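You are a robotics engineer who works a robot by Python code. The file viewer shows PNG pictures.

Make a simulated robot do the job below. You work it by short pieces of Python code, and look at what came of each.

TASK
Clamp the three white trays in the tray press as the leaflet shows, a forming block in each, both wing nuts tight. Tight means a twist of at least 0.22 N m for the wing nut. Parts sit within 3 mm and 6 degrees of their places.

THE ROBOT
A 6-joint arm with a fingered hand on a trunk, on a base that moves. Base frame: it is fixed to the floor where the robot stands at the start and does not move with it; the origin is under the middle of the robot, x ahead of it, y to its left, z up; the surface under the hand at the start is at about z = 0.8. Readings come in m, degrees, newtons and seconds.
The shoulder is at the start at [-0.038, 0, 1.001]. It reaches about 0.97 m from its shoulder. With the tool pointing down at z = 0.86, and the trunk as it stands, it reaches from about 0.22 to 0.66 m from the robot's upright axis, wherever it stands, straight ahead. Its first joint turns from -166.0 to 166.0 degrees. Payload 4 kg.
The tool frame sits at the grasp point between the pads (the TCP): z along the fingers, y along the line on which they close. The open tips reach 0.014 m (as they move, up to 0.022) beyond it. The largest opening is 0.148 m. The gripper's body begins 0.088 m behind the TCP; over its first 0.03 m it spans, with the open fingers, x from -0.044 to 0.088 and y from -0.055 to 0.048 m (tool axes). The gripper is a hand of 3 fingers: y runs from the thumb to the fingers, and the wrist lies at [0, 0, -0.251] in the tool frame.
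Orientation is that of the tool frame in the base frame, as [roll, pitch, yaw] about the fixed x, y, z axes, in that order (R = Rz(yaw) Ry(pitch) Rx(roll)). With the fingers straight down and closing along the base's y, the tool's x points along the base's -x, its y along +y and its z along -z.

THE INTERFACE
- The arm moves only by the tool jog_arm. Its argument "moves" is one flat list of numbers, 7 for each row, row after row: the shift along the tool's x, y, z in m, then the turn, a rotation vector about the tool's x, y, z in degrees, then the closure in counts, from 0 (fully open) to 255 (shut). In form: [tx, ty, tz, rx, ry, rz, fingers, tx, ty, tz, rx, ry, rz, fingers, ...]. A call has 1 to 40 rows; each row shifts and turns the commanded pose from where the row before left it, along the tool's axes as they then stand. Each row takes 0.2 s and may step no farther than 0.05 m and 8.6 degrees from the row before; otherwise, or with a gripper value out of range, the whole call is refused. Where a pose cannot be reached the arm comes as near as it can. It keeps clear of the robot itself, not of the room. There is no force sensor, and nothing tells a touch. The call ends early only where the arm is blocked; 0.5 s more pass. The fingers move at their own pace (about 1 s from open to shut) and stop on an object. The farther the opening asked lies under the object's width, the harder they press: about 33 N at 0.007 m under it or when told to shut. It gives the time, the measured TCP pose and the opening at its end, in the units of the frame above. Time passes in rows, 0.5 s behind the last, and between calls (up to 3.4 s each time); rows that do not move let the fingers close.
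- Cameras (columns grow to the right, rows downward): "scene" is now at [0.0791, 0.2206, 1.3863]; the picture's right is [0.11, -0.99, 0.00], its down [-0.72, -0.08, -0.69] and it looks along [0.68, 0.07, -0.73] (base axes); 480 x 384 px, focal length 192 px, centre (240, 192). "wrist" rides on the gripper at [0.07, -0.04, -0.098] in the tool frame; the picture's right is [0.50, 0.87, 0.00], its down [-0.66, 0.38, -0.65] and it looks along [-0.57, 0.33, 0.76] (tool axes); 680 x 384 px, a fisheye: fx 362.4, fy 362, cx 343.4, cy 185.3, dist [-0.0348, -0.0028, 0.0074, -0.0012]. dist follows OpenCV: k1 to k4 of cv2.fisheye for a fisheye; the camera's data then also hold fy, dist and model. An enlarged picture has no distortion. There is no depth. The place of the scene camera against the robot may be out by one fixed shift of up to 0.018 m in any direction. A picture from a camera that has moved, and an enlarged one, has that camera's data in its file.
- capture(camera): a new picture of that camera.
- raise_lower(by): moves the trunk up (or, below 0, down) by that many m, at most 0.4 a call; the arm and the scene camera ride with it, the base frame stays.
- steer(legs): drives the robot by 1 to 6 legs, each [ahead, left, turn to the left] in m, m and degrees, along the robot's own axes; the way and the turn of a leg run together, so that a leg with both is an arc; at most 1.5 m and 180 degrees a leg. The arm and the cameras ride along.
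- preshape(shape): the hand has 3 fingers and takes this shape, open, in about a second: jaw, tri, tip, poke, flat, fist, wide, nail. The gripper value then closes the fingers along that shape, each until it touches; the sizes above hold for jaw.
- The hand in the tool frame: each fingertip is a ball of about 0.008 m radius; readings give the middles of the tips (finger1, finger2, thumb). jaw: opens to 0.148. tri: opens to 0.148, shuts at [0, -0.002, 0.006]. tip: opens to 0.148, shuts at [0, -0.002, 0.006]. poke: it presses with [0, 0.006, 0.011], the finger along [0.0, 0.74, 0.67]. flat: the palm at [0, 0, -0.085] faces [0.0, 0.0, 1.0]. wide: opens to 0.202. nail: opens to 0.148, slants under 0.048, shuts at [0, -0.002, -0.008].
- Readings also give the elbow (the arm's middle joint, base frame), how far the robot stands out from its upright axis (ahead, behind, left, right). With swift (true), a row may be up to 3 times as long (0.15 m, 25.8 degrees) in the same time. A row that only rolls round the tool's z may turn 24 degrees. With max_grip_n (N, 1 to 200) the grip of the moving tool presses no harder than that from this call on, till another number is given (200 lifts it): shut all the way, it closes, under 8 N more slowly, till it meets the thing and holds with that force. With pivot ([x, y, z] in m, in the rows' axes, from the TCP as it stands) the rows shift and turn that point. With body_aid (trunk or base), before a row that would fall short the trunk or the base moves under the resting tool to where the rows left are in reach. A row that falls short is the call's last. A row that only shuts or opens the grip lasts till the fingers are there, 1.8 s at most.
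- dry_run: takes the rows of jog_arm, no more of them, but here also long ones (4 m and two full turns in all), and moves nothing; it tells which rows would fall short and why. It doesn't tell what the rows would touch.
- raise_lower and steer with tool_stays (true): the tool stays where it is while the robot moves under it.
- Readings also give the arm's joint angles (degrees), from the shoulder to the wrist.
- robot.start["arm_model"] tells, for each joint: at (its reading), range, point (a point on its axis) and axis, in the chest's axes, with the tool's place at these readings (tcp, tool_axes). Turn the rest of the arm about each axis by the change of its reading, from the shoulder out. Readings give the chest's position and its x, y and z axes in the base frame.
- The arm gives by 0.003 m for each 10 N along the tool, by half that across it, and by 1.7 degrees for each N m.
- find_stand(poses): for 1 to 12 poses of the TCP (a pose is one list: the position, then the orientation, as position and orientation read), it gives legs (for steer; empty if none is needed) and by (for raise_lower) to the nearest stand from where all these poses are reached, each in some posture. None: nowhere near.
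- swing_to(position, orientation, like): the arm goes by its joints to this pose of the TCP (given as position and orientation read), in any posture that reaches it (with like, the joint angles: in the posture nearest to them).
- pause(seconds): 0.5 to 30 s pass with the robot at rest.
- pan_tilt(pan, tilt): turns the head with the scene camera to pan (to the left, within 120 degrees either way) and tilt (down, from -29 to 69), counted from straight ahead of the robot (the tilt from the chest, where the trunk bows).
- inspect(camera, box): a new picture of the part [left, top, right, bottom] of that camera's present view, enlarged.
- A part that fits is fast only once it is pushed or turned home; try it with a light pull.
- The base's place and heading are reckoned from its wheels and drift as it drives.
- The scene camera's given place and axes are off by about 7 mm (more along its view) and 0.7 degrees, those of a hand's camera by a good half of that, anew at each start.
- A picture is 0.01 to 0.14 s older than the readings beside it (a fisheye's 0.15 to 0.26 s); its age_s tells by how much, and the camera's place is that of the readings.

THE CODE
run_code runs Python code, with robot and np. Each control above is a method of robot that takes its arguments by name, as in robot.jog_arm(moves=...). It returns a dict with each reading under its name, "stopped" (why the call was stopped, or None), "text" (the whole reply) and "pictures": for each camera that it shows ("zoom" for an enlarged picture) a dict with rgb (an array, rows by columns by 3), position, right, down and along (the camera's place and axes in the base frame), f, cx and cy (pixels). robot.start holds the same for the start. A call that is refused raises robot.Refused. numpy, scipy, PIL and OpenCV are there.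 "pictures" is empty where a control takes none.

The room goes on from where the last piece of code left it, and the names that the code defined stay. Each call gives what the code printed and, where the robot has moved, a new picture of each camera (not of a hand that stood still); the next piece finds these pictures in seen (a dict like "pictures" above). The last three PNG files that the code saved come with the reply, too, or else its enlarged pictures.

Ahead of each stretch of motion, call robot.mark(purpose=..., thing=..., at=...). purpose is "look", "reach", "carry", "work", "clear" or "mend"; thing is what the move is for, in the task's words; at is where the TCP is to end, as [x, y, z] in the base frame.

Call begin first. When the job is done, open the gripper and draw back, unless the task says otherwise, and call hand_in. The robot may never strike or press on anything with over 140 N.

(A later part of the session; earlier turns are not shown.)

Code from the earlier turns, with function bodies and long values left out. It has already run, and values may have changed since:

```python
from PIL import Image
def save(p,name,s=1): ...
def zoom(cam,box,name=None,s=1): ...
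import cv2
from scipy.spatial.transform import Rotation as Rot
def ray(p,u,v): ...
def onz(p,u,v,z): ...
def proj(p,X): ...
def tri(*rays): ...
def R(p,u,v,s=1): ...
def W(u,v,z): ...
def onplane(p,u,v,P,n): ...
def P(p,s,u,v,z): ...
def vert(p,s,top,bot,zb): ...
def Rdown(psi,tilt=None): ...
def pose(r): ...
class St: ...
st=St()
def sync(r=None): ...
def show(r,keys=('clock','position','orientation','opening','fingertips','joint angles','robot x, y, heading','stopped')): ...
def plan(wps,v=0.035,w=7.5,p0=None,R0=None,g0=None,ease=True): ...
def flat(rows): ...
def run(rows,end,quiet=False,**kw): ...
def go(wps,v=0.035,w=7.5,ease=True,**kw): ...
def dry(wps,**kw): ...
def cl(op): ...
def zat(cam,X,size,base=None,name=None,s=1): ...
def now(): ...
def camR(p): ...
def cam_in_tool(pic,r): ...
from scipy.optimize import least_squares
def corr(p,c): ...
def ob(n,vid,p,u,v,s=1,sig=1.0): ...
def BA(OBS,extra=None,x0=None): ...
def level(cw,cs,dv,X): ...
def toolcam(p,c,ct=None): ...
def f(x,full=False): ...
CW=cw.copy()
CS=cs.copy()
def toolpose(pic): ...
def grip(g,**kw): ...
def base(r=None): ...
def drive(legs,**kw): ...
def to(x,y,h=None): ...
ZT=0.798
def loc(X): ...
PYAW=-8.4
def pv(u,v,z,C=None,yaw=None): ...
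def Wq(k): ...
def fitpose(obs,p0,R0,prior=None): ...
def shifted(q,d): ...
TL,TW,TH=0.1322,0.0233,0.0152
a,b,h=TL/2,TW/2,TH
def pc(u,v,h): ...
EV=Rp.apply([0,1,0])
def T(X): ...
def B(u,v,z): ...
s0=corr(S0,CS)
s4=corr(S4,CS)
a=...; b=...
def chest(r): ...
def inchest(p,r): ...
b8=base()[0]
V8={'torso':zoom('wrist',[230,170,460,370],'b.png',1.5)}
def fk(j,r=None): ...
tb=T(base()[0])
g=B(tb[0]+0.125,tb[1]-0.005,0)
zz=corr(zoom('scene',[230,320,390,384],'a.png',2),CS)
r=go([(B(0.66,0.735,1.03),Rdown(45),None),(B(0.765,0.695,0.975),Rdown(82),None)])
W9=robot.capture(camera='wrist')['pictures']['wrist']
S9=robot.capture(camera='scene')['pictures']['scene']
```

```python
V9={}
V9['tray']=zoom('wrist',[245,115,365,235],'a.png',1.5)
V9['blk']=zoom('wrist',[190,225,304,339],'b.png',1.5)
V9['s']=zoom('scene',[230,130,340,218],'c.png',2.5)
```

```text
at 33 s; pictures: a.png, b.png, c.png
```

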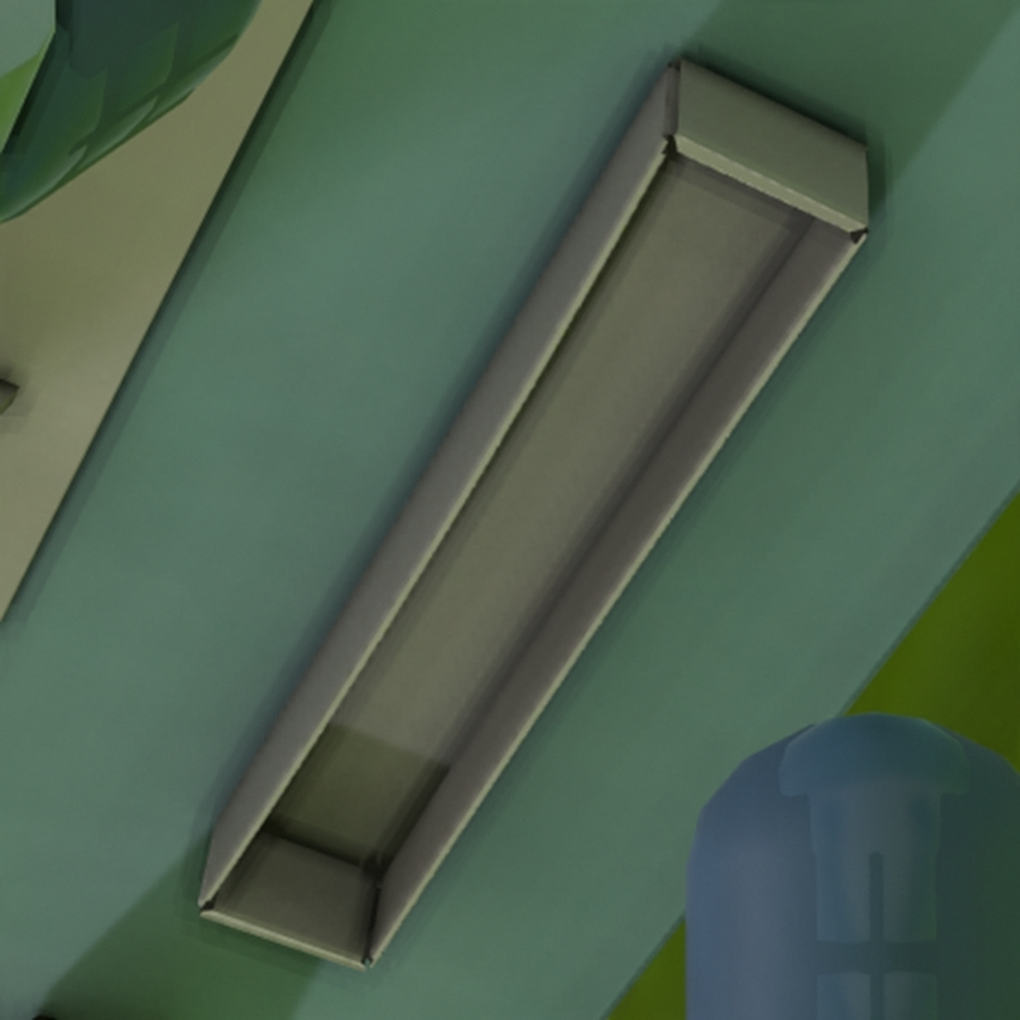

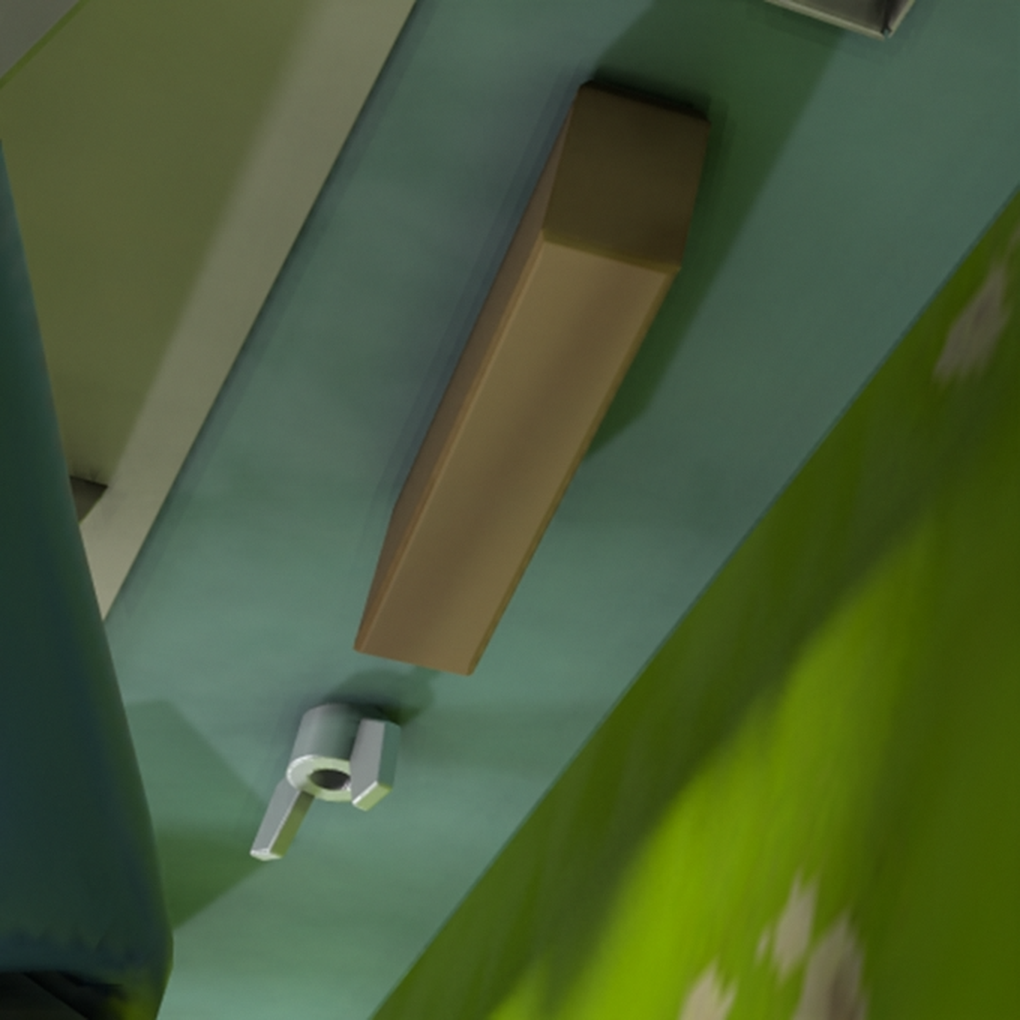

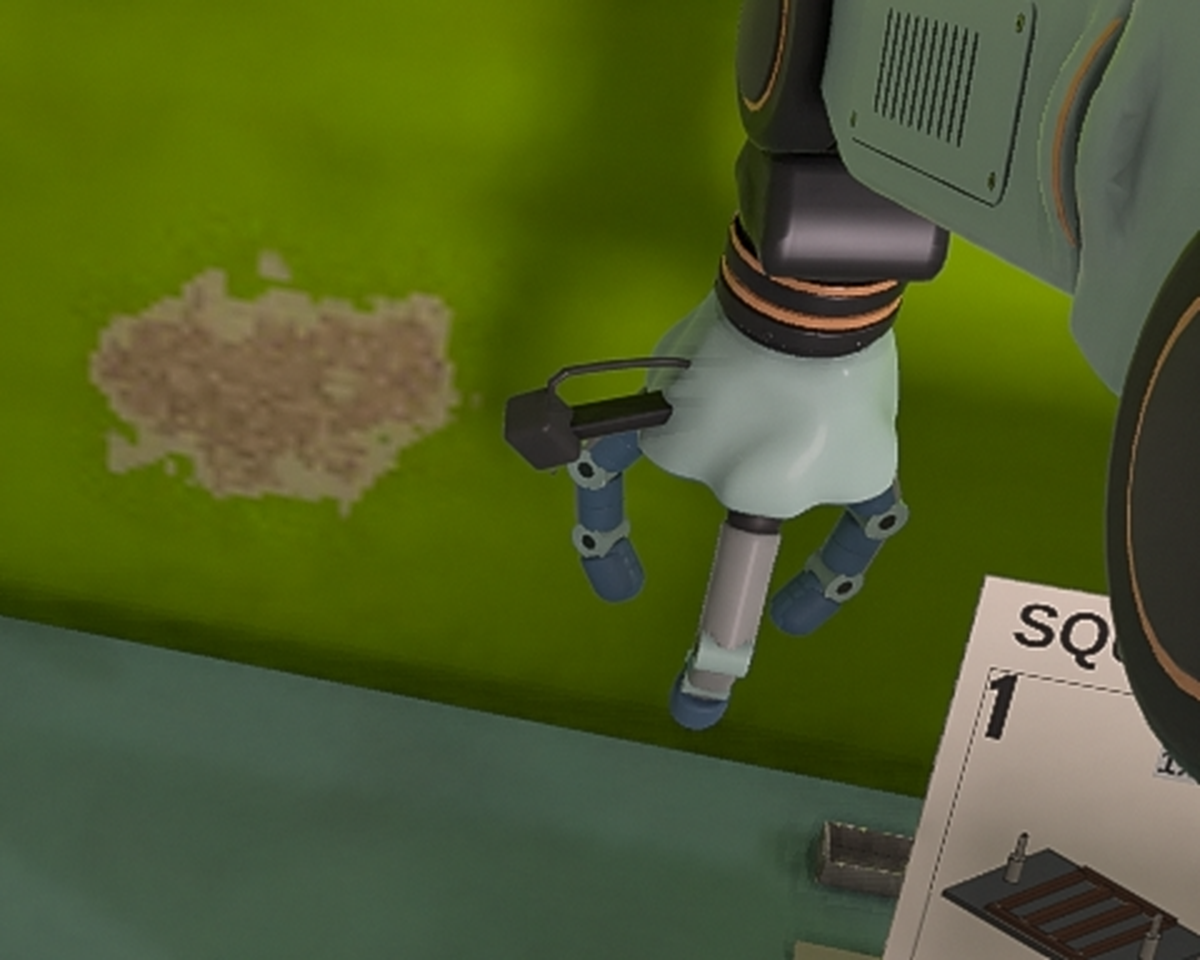

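```python
q=corr(V9['tray'],CW)
obs=[(q,1.5,668,143,[a,b,h],3),(q,1.5,868,233,[a,-b,h],3),(q,1.5,199,910,[-a,b,h],3),(q,1.5,370,968,[-a,-b,h],3)] if 0 else None
a,b,h=TL/2,TW/2,TH
cs_=np.array([P(q,1.5,u,v,ZT+TH) for u,v in[(668,141),(868,233),(370,968),(199,910)]]);print(T(cs_),np.linalg.norm(cs_-np.roll(cs_,1,0),axis=1))
T3=cs_.mean(0);d=cs_[0]+cs_[1]-cs_[2]-cs_[3];T3yaw=np.degrees(np.arctan2(d[1],d[0]));print(T(T3),T3yaw)
print('table back edge',[T(P(q,1.5,u,v,ZT)) for u,v in[(1020,487),(608,1020)]],'foot',T(P(q,1.5,315,0,ZT+.003)),'gusset',T(P(q,1.5,18,388,ZT+.003)))
q=corr(V9['blk'],CW)
print('blk h',vert(q,1.5,(542,233),(582,85),ZT),vert(q,1.5,(681,267),(710,118),ZT))
cb=np.array([P(q,1.5,u,v,ZT+0.03) for u,v in[(542,233),(681,267),(471,675),(354,650)]]);print(T(cb),np.linalg.norm(cb-np.roll(cb,1,0),axis=1))
print('nut2',T(P(q,1.5,327,778,ZT+0.011)))
w9=corr(W9,CW);s9=corr(S9,CS);sq=corr(V9['s'],CS)
print('scene tray corner',T(P(sq,2.5,826,823,ZT+TH)),'edge',T(P(sq,2.5,0,615,ZT)))
z=zoom('wrist',[610,0,680,120],'a.png',1.5);V9['wall']=z
print('leaflet edge',[T(onplane(w9,u/2,v/2,B(0,0.62,0),EV)) for u,v in[(207,45),(165,400),(178,600),(222,760)]])
z=zoom('wrist',[70,290,170,384],'b.png',1.2);V9['top']=z
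```

```text
[[0.7936 0.6087 0.8132]
 [0.8172 0.6092 0.8132]
 [0.8191 0.4775 0.8132]
 [0.7956 0.4766 0.8132]] [0.1321 0.0236 0.1318 0.0236]
[0.8064 0.543  0.8132] 82.4593301733639
table back edge [array([0.8567, 0.5783, 0.798 ]), array([0.8581, 0.4679, 0.798 ])] foot [0.757  0.5984 0.801 ] gusset [0.7476 0.5349 0.801 ]
blk h (np.float64(0.028718348591145304), np.float64(6.768204199424905e-05)) (np.float64(0.028812950630684897), np.float64(0.00047923321794595054))
[[0.7875 0.4287 0.828 ]
 [0.8082 0.4312 0.828 ]
 [0.8192 0.3017 0.828 ]
 [0.7986 0.2997 0.828 ]] [0.1294 0.0209 0.13   0.0207]
nut2 [0.8143 0.2132 0.809 ]
scene tray corner [0.8144 0.6118 0.8132] edge [0.8558 1.0128 0.798 ]
leaflet edge [array([0.5767, 0.62  , 0.8147]), array([0.6689, 0.62  , 0.9786]), array([0.6932, 0.62  , 1.022 ]), array([0.7115, 0.62  , 1.0493])]
at 33 s; pictures: a.png, b.png
```

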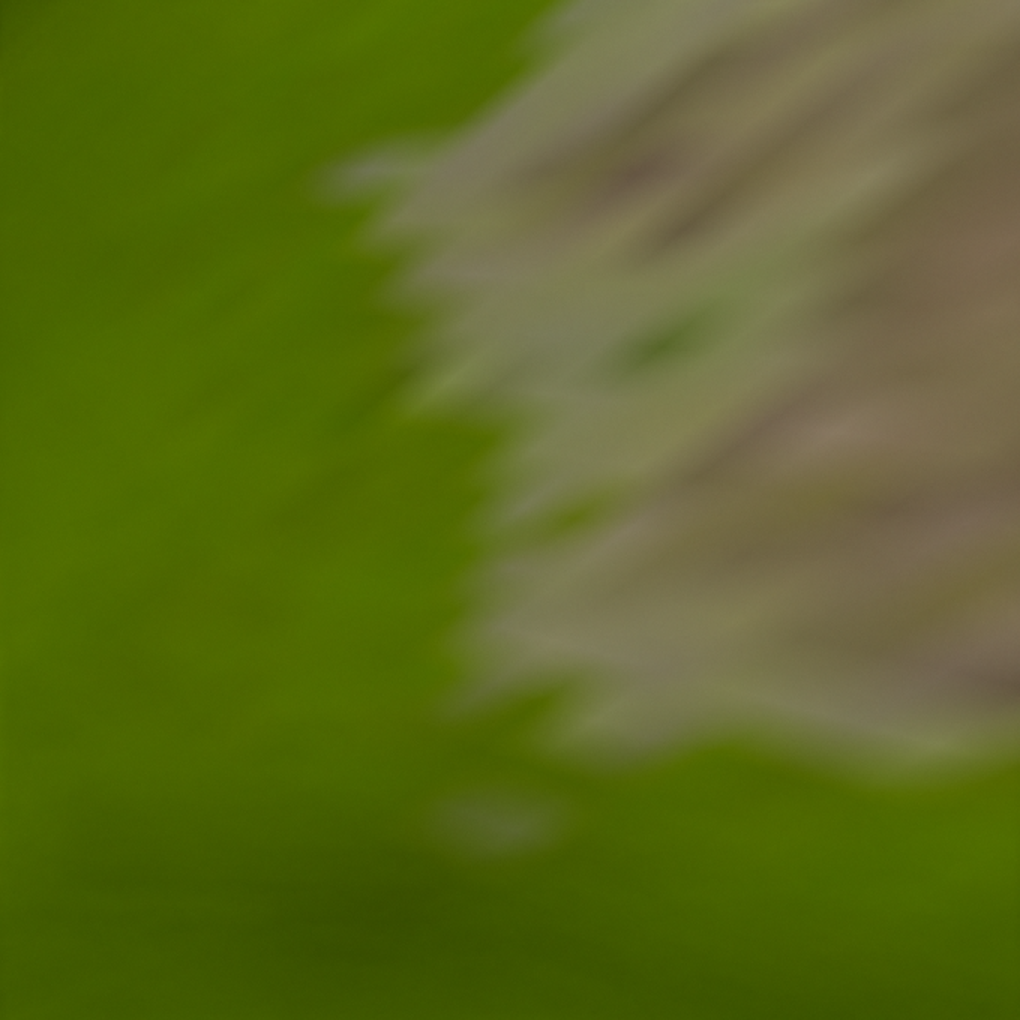

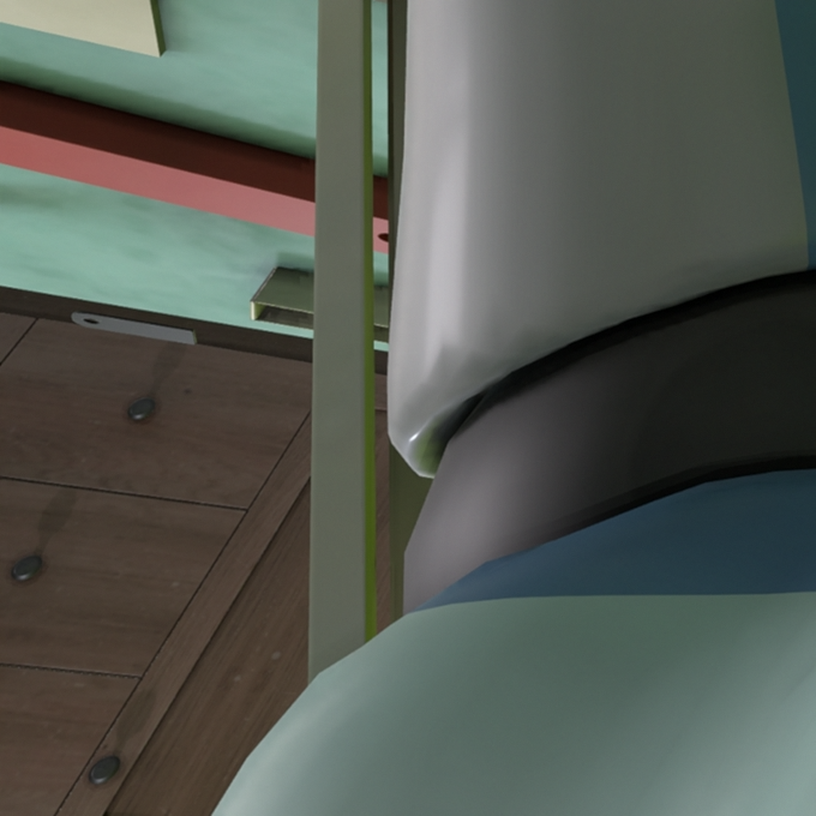

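```python
qw=corr(V9['wall'],CW)
for a_,b_ in [((495,822),(477,400)),((335,183),(345,512)),((660,345),(382,438))]:
    X_,e_=tri(R(qw,*a_,1.5),R(sq,*b_,2.5));print(T(X_),e_)
X_,e_=tri(R(sq,986,575,2.5),R(s4,844,313,2.5),R(s0,457,265,2.5));print('leaf TL',T(X_),e_)
print('leaf TL on v=.62',T(onplane(sq,986/2.5,575/2.5,B(0,0.62,0),EV)))
def ik(p,Rm,r=None,j0=None):
    r=r or st.last;j0=np.array(j0 if j0 is not None else r['joint angles'],float);idx=[0,1,3,4,5,6]
    def f(x):
        j=j0.copy();j[idx]=x;pts,ax,Tl=fk(j,r);return np.r_[(pts[-1]-p)*10,(Rot.from_matrix(Tl)*Rm.inv()).as_rotvec()]
    s=least_squares(f,j0[idx]);j=j0.copy();j[idx]=s.x;return j,np.linalg.norm(s.fun)
def forearm_gap(p,Rm,ut=0.719,zt=1.064,r=None):
    j,e=ik(p,Rm,r);pts,ax,_=fk(j,r or st.last);w=T(pts[5]);d=T(ax[4]);n=np.array([-d[2],d[0]]);n/=np.linalg.norm(n)
    return np.round(j,1),round(e,4),round(float((np.array([w[0]-ut,w[2]-zt])@n)),4),np.round(w,3)
for z_ in(0.9,0.85,0.817): print(forearm_gap(B(0.8125,0.543,z_),Rdown(82.46)))
print(forearm_gap(B(0.809,0.365,0.827),Rdown(86.5)))
```

```text
[0.8902 0.7994 0.9546] [0.000677890205338074, 0.0006778902053377591]
[0.8886 0.85   0.876 ] [0.0019024017363884014, 0.0019024017363884435]
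[0.8911 0.8383 0.9225] [0.0012935938986107294, 0.001293593898610619]
leaf TL [0.7049 0.6203 1.065 ] [0.0015331446377689518, 0.001504607571818217, 0.0006103086831274387]
leaf TL on v=.62 [0.7059 0.62   1.0662]
(array([ 9.1, 67.4,  0. , 42.3,  0.7, 66.5, -1.5]), np.float64(0.0), 0.1167, array([0.813, 0.543, 1.151]))
(array([ 9. , 72.4,  0. , 40.3,  0.7, 63.5, -1.5]), np.float64(0.0), 0.0746, array([0.813, 0.543, 1.101]))
(array([ 9. , 76.3,  0. , 37.6,  0.7, 62.2, -1.5]), np.float64(0.0), 0.0468, array([0.813, 0.543, 1.068]))
(array([ 23.3,  87.9,   0. ,  12.1,   1.6,  76.3, -19.8]), np.float64(0.003), 0.0348, array([0.808, 0.365, 1.078]))
at 33 s; pictures: none, as the robot has not moved
```

```python
Rg=Rdown(T3yaw); off=(toolpose(W9)[0]+pose(st.last)[0])/2-st.p; print(off)
G3=T3+Rg.apply([0.018,0.0055,0]);G3[2]=0.8175;print(T(G3))
up=lambda d: np.array([0,0,d])
r=go([(B(0.803,0.655,0.945),Rg,None),(G3-off+up(0.075)+0.015*EV,None,None),(G3-off+up(0.033),None,None,0.02)])
W10=robot.capture(camera='wrist')['pictures']['wrist'];save(W10,'a.png',2)
print(T(toolpose(W10)[0]),T(pose(r)[0]))
V10={'s':zoom('scene',[290,140,380,212],'b.png',2.5)}
V10['A']=zat('wrist',T3+Rg.apply([-0.066,0,0]),114,corr(W10,CW),'c.png',1.2)
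V10['B']=zat('wrist',T3+Rg.apply([0.066,0,0]),114,corr(W10,CW))
```

```text
[ 0.001  -0.0019 -0.0009]
[0.8116 0.5611 0.8175]
{'clock': 34.9, 'position': [0.8855, 0.4376, 0.8511], 'orientation': [180.0, 0.0, 82.4], 'opening': 0.0592, 'fingertips': [[0.0333, 0.0189, 0.0057], [-0.0328, 0.0191, 0.0059], [0.0004, -0.0385, 0.0055]], 'joint angles': [7.5, 71.8, 0.0, 41.4, 0.6, 62.9, 0.2], 'robot x, y, heading': [0.199, 0.5253, 0.4], 'stopped': None}
  err mm [ 1.7 -0.8 -0.3] deg [-0.   -0.   -0.06] 
[0.8116 0.5617 0.8515] [0.8121 0.5623 0.8511]
at 35 s; pictures: scene, wrist, a.png, b.png, c.png
```

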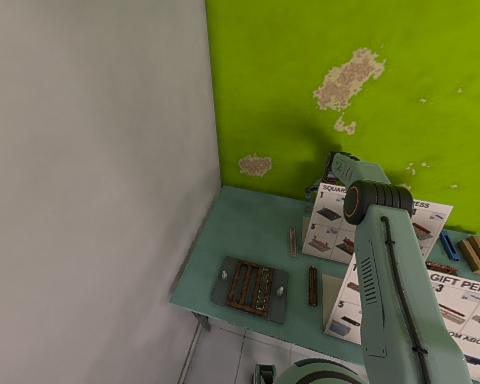

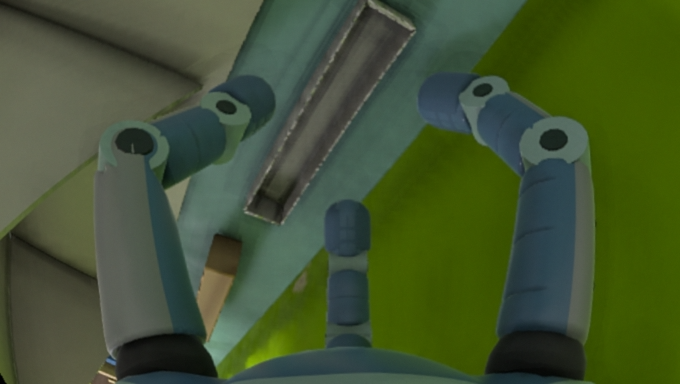

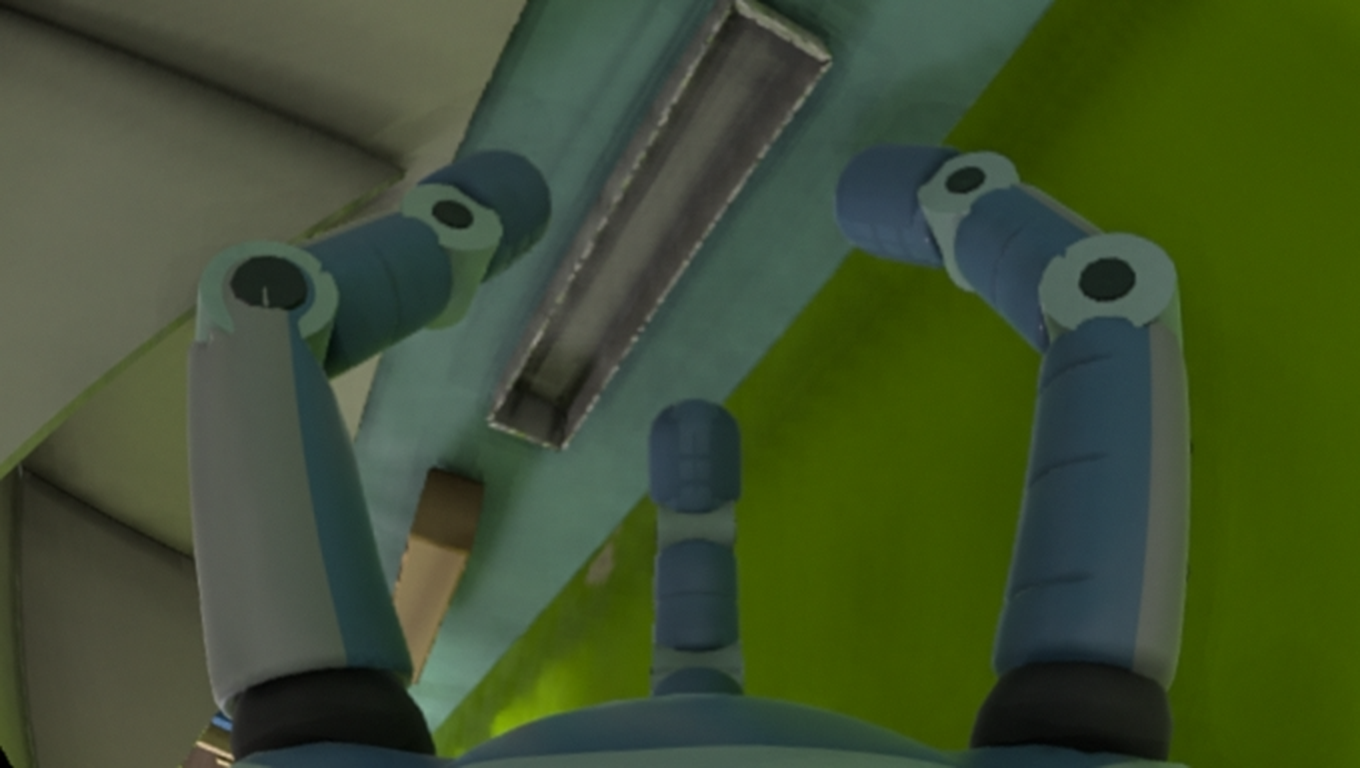

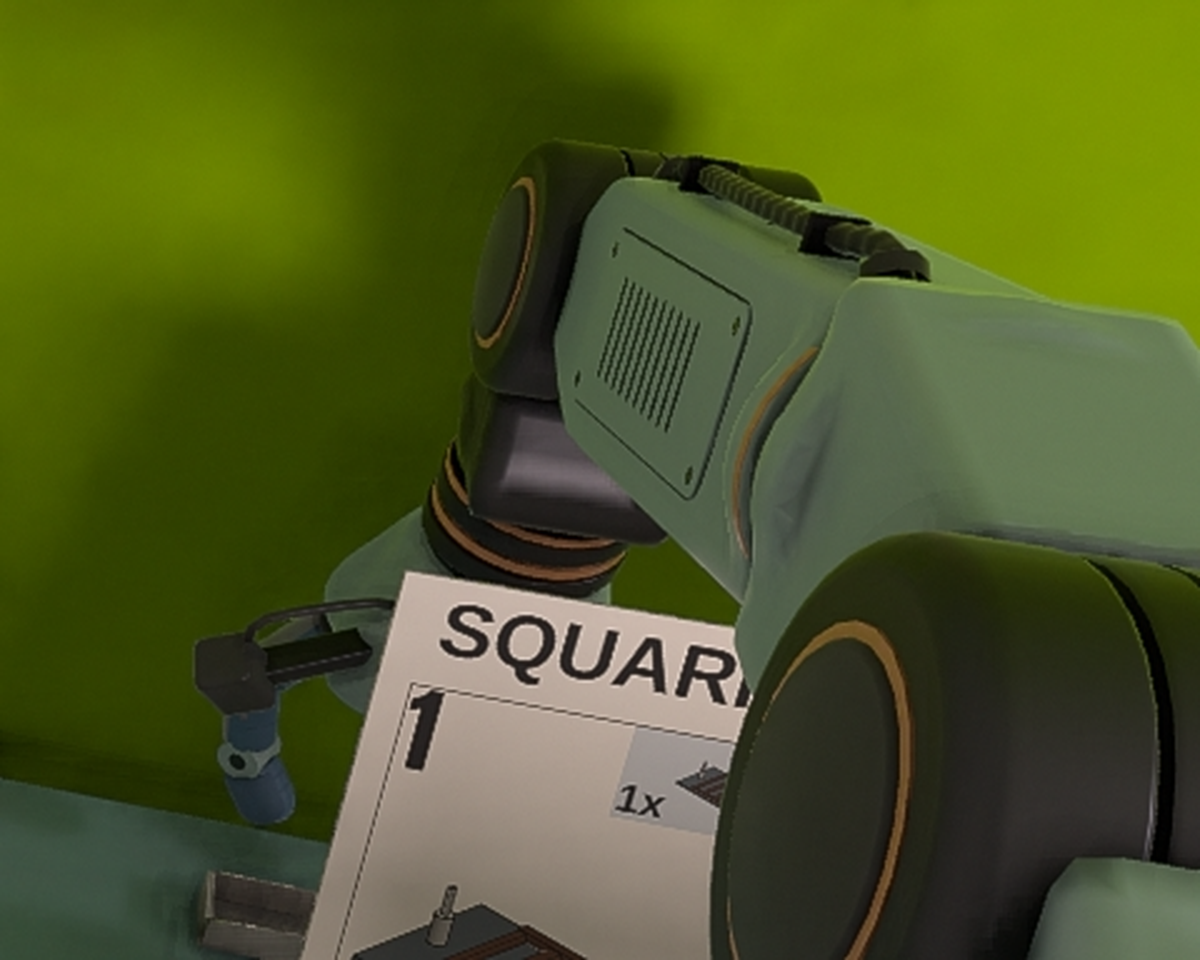

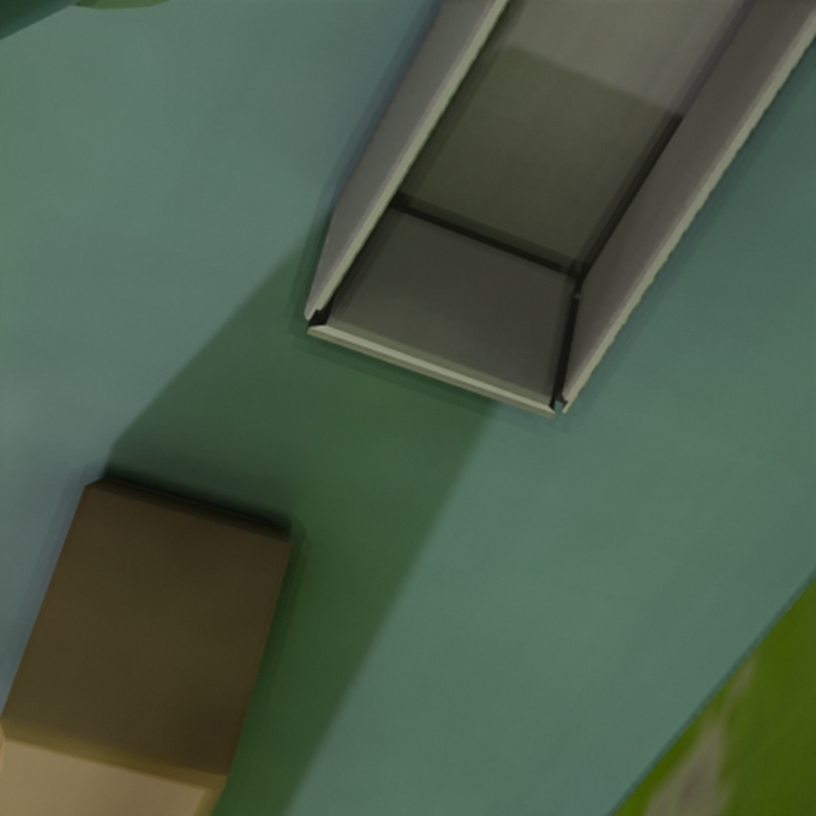

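```python
q=corr(V10['A'],CW);print(T(P(q,1.2,305,324,ZT+TH)),T(P(q,1.2,561,415,ZT+TH)))
off=(toolpose(W10)[0]+pose(st.last)[0])/2-st.p
r=go([(G3-off-up(0.0005),None,None,0.01)])
W11=robot.capture(camera='wrist')['pictures']['wrist'];print(T(toolpose(W11)[0]),T(pose(r)[0]))
if abs(pose(r)[0][2]-st.p[2])<0.002 and not r['stopped']:
    r=grip(255,max_grip_n=7)
    r=robot.pause(seconds=0.5);show(r);st.last=r
zoom('wrist',[230,20,470,260],'a.png',1.6);zoom('scene',[290,140,380,212],'b.png',2.5);
```

```text
[0.7946 0.4797 0.8132] [0.8175 0.4803 0.8132]
{'clock': 36.3, 'position': [0.8834, 0.4376, 0.8164], 'orientation': [179.9, 0.0, 82.3], 'opening': 0.0592, 'fingertips': [[0.0333, 0.0189, 0.0057], [-0.0328, 0.0191, 0.0059], [0.0004, -0.0385, 0.0055]], 'joint angles': [7.5, 75.7, 0.0, 39.2, 0.6, 61.2, 0.1], 'robot x, y, heading': [0.199, 0.5253, 0.4], 'stopped': None}
  err mm [-0.   0.1 -0.7] deg [-0.01 -0.1  -0.16] 
[0.8103 0.5626 0.8154] [0.81   0.562  0.8164]
{'clock': 37.8, 'position': [0.8835, 0.4376, 0.8169], 'orientation': [179.9, 0.0, 82.3], 'opening': 0.0308, 'fingertips': [[0.0188, 0.0123, 0.0071], [-0.021, 0.0114, 0.0069], [-0.0003, -0.0272, 0.0072]], 'joint angles': [7.5, 75.6, 0.0, 39.2, 0.6, 61.2, 0.1], 'robot x, y, heading': [0.199, 0.5253, 0.4], 'stopped': None}
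  err mm [ 0.1  0.1 -0.2] deg [-0.01 -0.1  -0.16] 
{'clock': 38.3, 'position': [0.8834, 0.4376, 0.8167], 'orientation': [179.9, 0.0, 82.3], 'opening': 0.0301, 'fingertips': [[0.0128, 0.0099, 0.005], [-0.0145, 0.0104, 0.004], [0.0003, -0.0244, 0.0051]], 'joint angles': [7.5, 75.6, 0.0, 39.2, 0.6, 61.2, 0.1], 'robot x, y, heading': [0.199, 0.5253, 0.4], 'stopped': None}
at 38 s; pictures: scene, wrist, a.png, b.png
```

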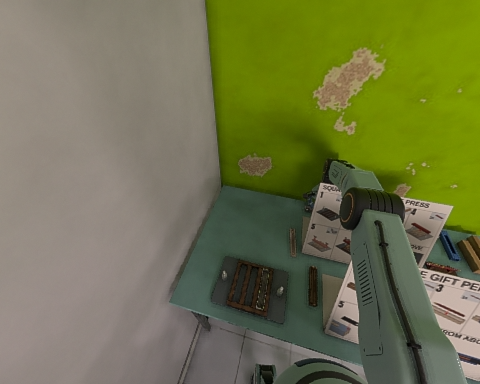

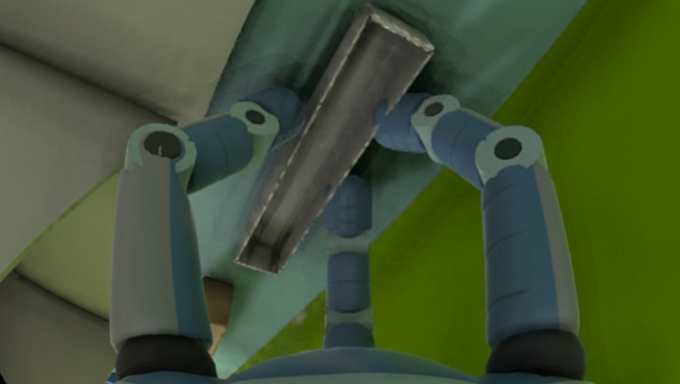

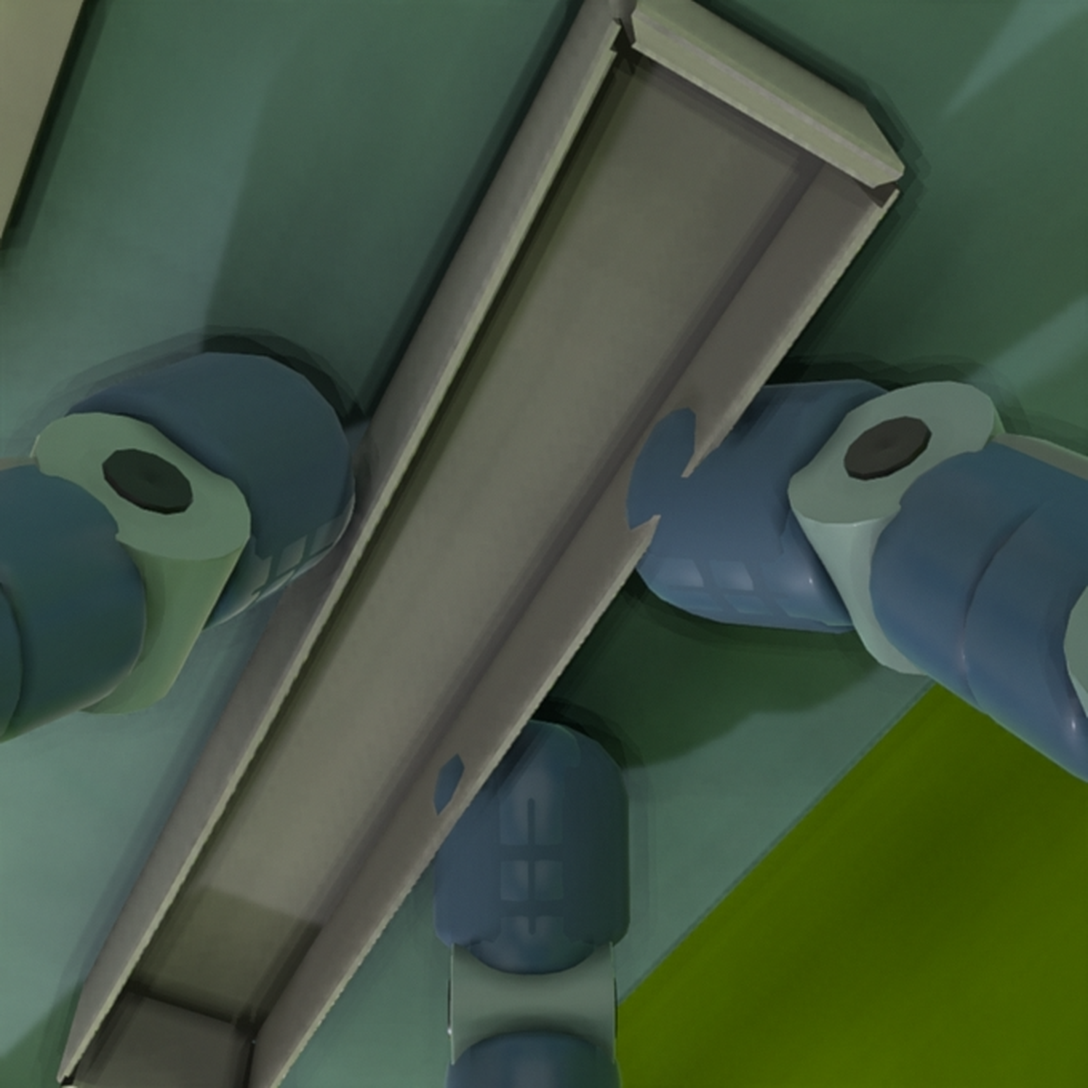

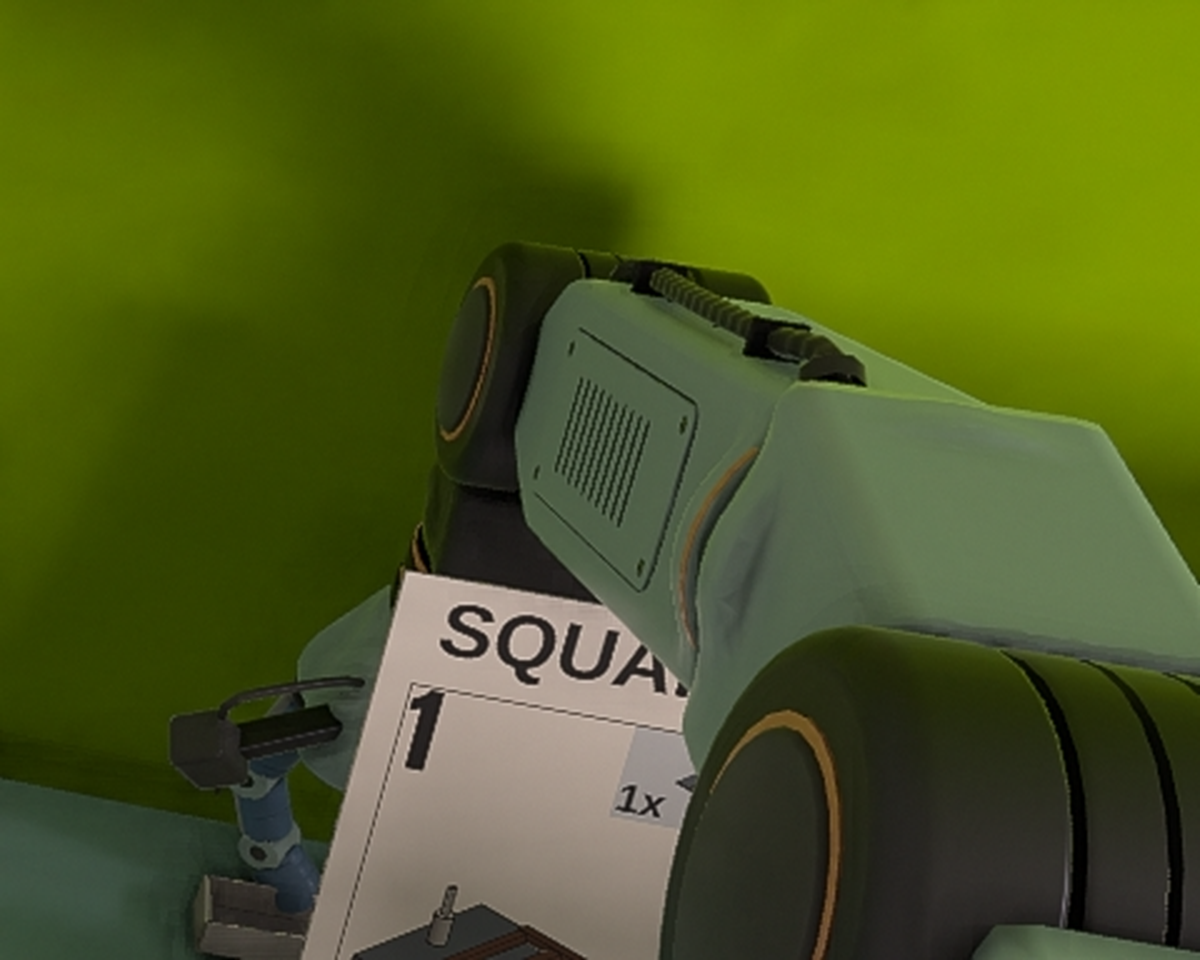

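```python
r=run([[0,0,0,0,0,0,255]],(st.p,st.R,255),max_grip_n=2.5)
r=robot.pause(seconds=0.5);show(r);st.last=r
zoom('wrist',[230,20,470,260],'a.png',1.6);
```

```text
{'clock': 39.0, 'position': [0.8835, 0.4376, 0.8169], 'orientation': [179.9, 0.0, 82.3], 'opening': 0.029, 'fingertips': [[0.0147, 0.009, 0.0041], [-0.0156, 0.0099, 0.005], [0.0001, -0.0252, 0.0067]], 'joint angles': [7.5, 75.6, 0.0, 39.3, 0.6, 61.2, 0.1], 'robot x, y, heading': [0.199, 0.5253, 0.4], 'stopped': None}
  err mm [ 0.1  0.1 -0.2] deg [-0.01 -0.1  -0.16] 
{'clock': 39.5, 'position': [0.8834, 0.4376, 0.8169], 'orientation': [179.9, 0.0, 82.3], 'opening': 0.0305, 'fingertips': [[0.014, 0.0097, 0.0052], [-0.0155, 0.0102, 0.0043], [0.0001, -0.0252, 0.0067]], 'joint angles': [7.5, 75.6, 0.0, 39.3, 0.6, 61.2, 0.1], 'robot x, y, heading': [0.199, 0.5253, 0.4], 'stopped': None}
at 39 s; pictures: scene, wrist, a.png
```

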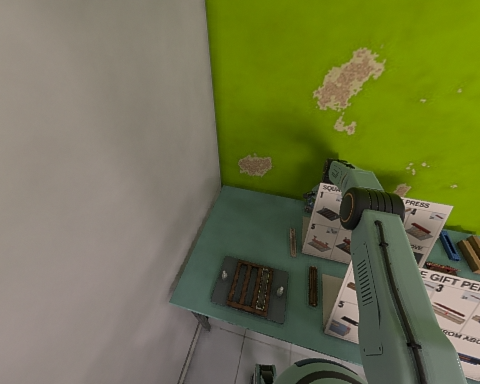

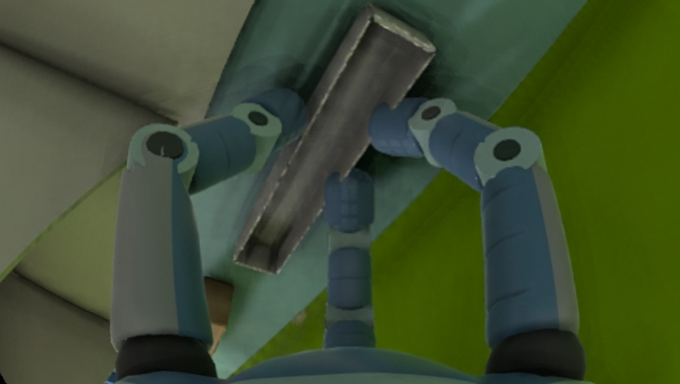

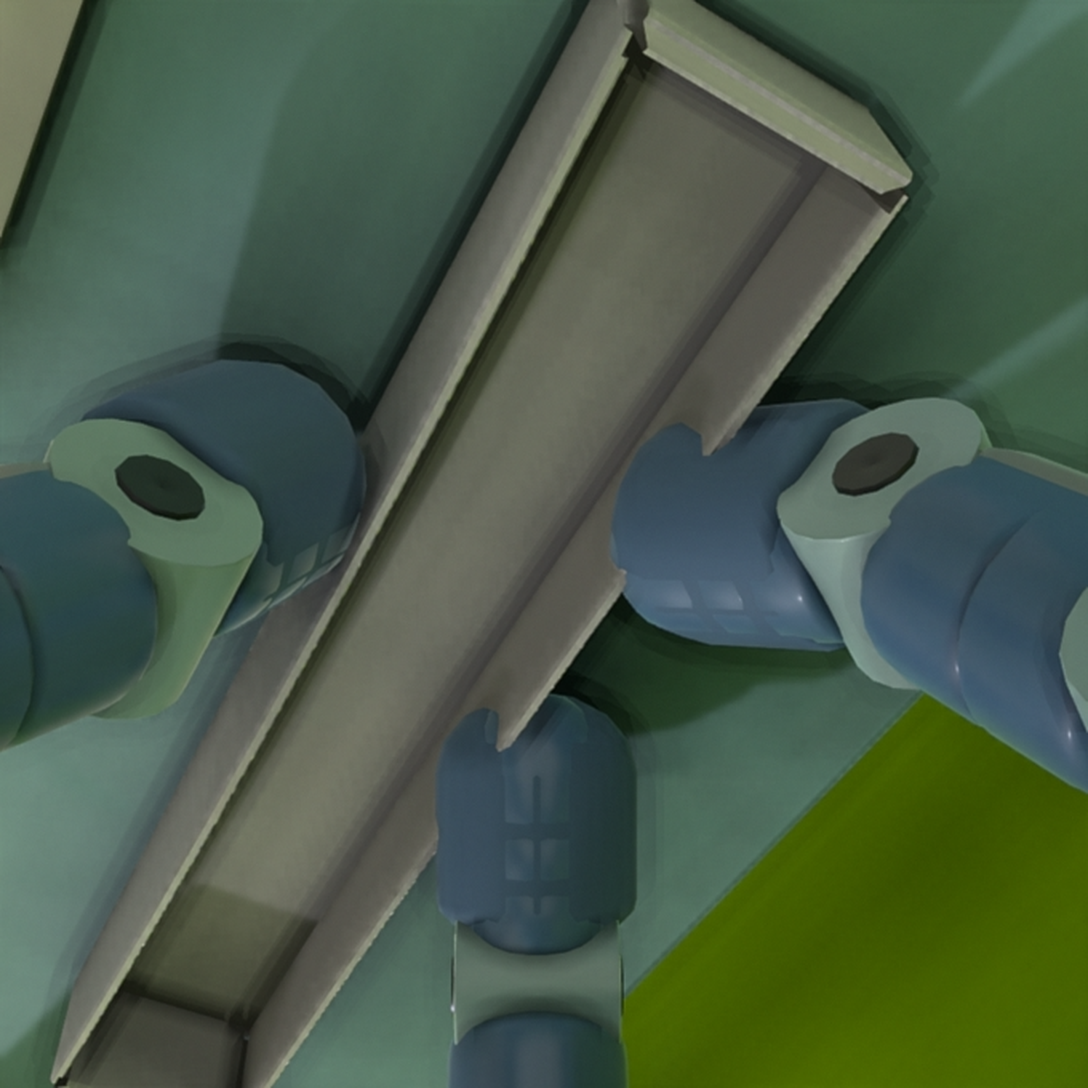

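```python
zA=zoom('wrist',[200,190,314,304],'a.png',1.2);zB=zoom('wrist',[345,0,459,90],'b.png',1.2)
zF=zoom('wrist',[300,80,440,220],'c.png',1.5)
```

```text
at 39 s; pictures: a.png, b.png, c.png
```

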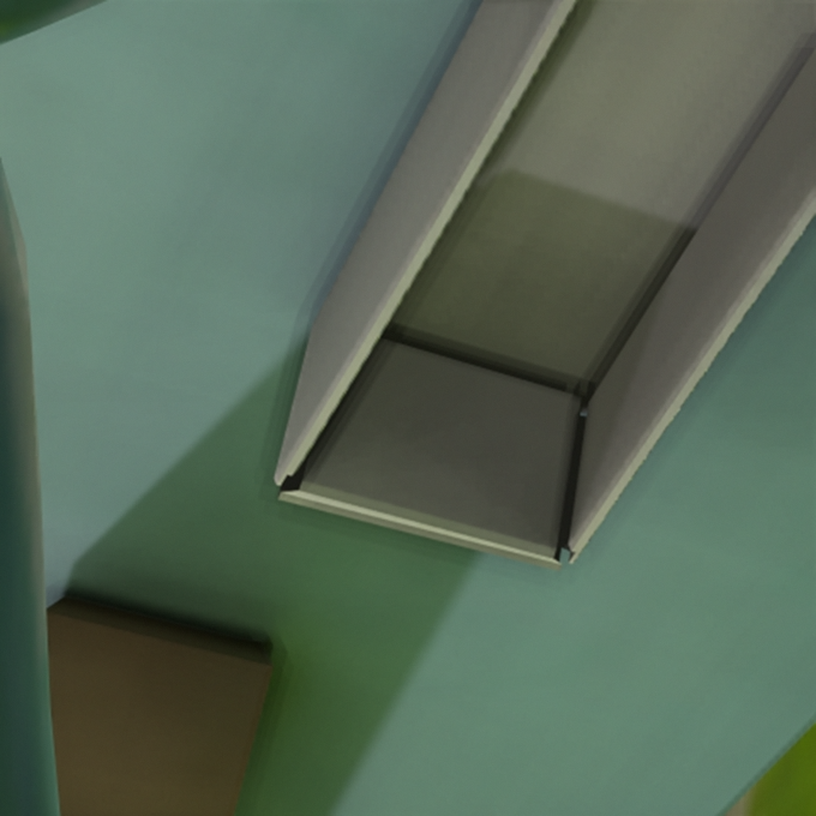

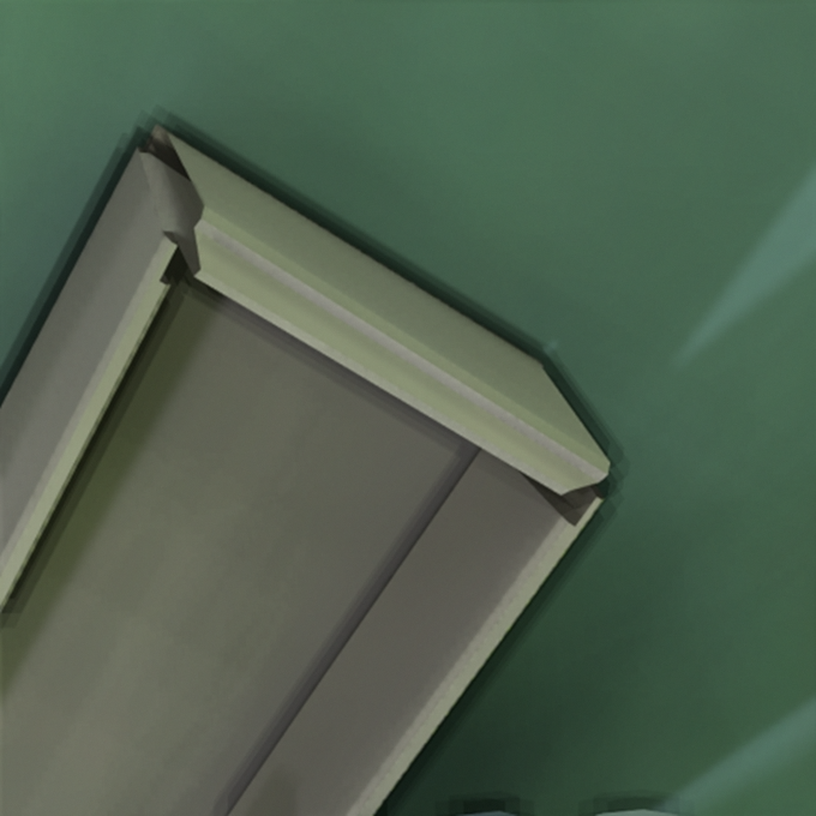

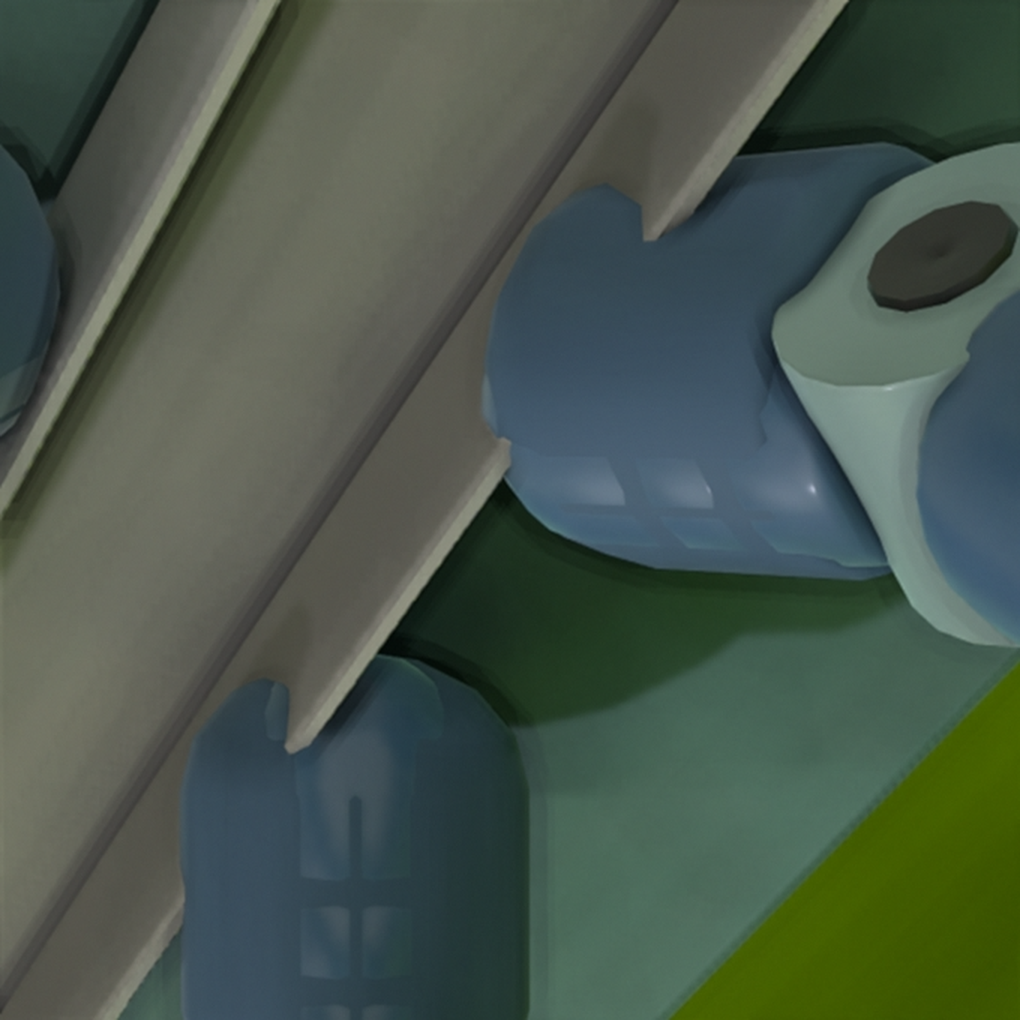

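```python
tz=lambda p: toolcam(p,CW)
a,b,h=TL/2,TW/2,TH
# model axes: x along tool x, y along tool y, z along tool z (down); origin at rim centre
obs=[(tz(zA),1.2,273,491,[-a,-b,0],3),(tz(zA),1.2,567,570,[-a,b,0],3),(tz(zB),1.2,184,208,[a,-b,0],6),(tz(zB),1.2,615,480,[a,b,0],6),(tz(zB),1.2,150,128,[a-.0005,-b+.0005,h],8),(tz(zB),1.2,550,365,[a-.0005,b-.0005,h],8)]
hp,hR=fitpose(obs,np.array([-0.018,-0.005,0.003]),Rot.identity());print(hp*1e3,hR.as_euler('xyz',degrees=True))
print(st.last['fingertips'])
```

```text
res [-0.  -0.1 -0.1  0.  -0.8  0.4  1.  -0.6  0.8  0.4 -1.  -0. ]
[-16.6793  -7.2737   2.9993] [ 1.2124  1.2577 -1.6867]
[[0.014, 0.0097, 0.0052], [-0.0155, 0.0102, 0.0043], [0.0001, -0.0252, 0.0067]]
at 39 s; pictures: none, as the robot has not moved
```

```python
robot.mark(purpose='carry',thing='white tray',at=list(pv(0.0167,-0.007,0.832)))
r=go([(st.p+up(0.03),None,None,0.012),(B(0.808,0.62,0.91),None,None),(B(0.785,0.74,0.96),None,None),(B(0.55,0.79,0.945),Rdown(15),None),(pv(0.025,-0.007,0.895),Rdown(PYAW),None),(pv(0.0167,-0.007,0.848),None,None,0.018)],max_grip_n=4)
W12=robot.capture(camera='wrist')['pictures']['wrist'];w12=corr(W12,CW)
def mosaic(ps,name='a.png',n=2,size=680):
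    ims=[cv2.resize(p['rgb'].astype(np.uint8),(size,int(size*p['rgb'].shape[0]/p['rgb'].shape[1])),interpolation=cv2.INTER_CUBIC) for p in ps]
    H=max(i.shape[0] for i in ims);ims=[np.pad(i,((0,H-i.shape[0]),(0,0),(0,0))) for i in ims]
    while len(ims)%n: ims.append(ims[0]*0)
    Image.fromarray(np.concatenate([np.concatenate(ims[k:k+n],1) for k in range(0,len(ims),n)],0)).save(name)
def zw(X,size,base):
    """wrist enlargement round point X; may reach past the picture's top"""
    u,v=proj(base,X)[0];l=int(np.clip(u-size/2,0,680-size))
    if v<size/2: return zoom('wrist',[l,0,l+size,max(2,int(2*v))])
    t=int(np.clip(v-size/2,0,384-size));return zoom('wrist',[l,t,l+size,t+size])
Z=[zw(pv(0.064,0,0.82),150,w12),zw(pv(-0.066,-0.005,0.825),114,w12)]
mosaic(Z,size=850)
```

```text
{'clock': 45.1, 'position': [0.5135, 0.7147, 0.8488], 'orientation': [-179.9, 0.0, -8.5], 'opening': 0.0275, 'fingertips': [[0.0141, 0.0091, 0.0047], [-0.0155, 0.0102, 0.0043], [0.0001, -0.0252, 0.0067]], 'joint angles': [-29.8, 36.6, 0.0, 129.3, -9.9, 10.9, 138.2], 'robot x, y, heading': [0.199, 0.5253, 0.4], 'stopped': None}
  err mm [ 2.  -0.   0.8] deg [ 0.1  -0.01 -0.1 ]
at 45 s; pictures: scene, wrist, a.png
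```

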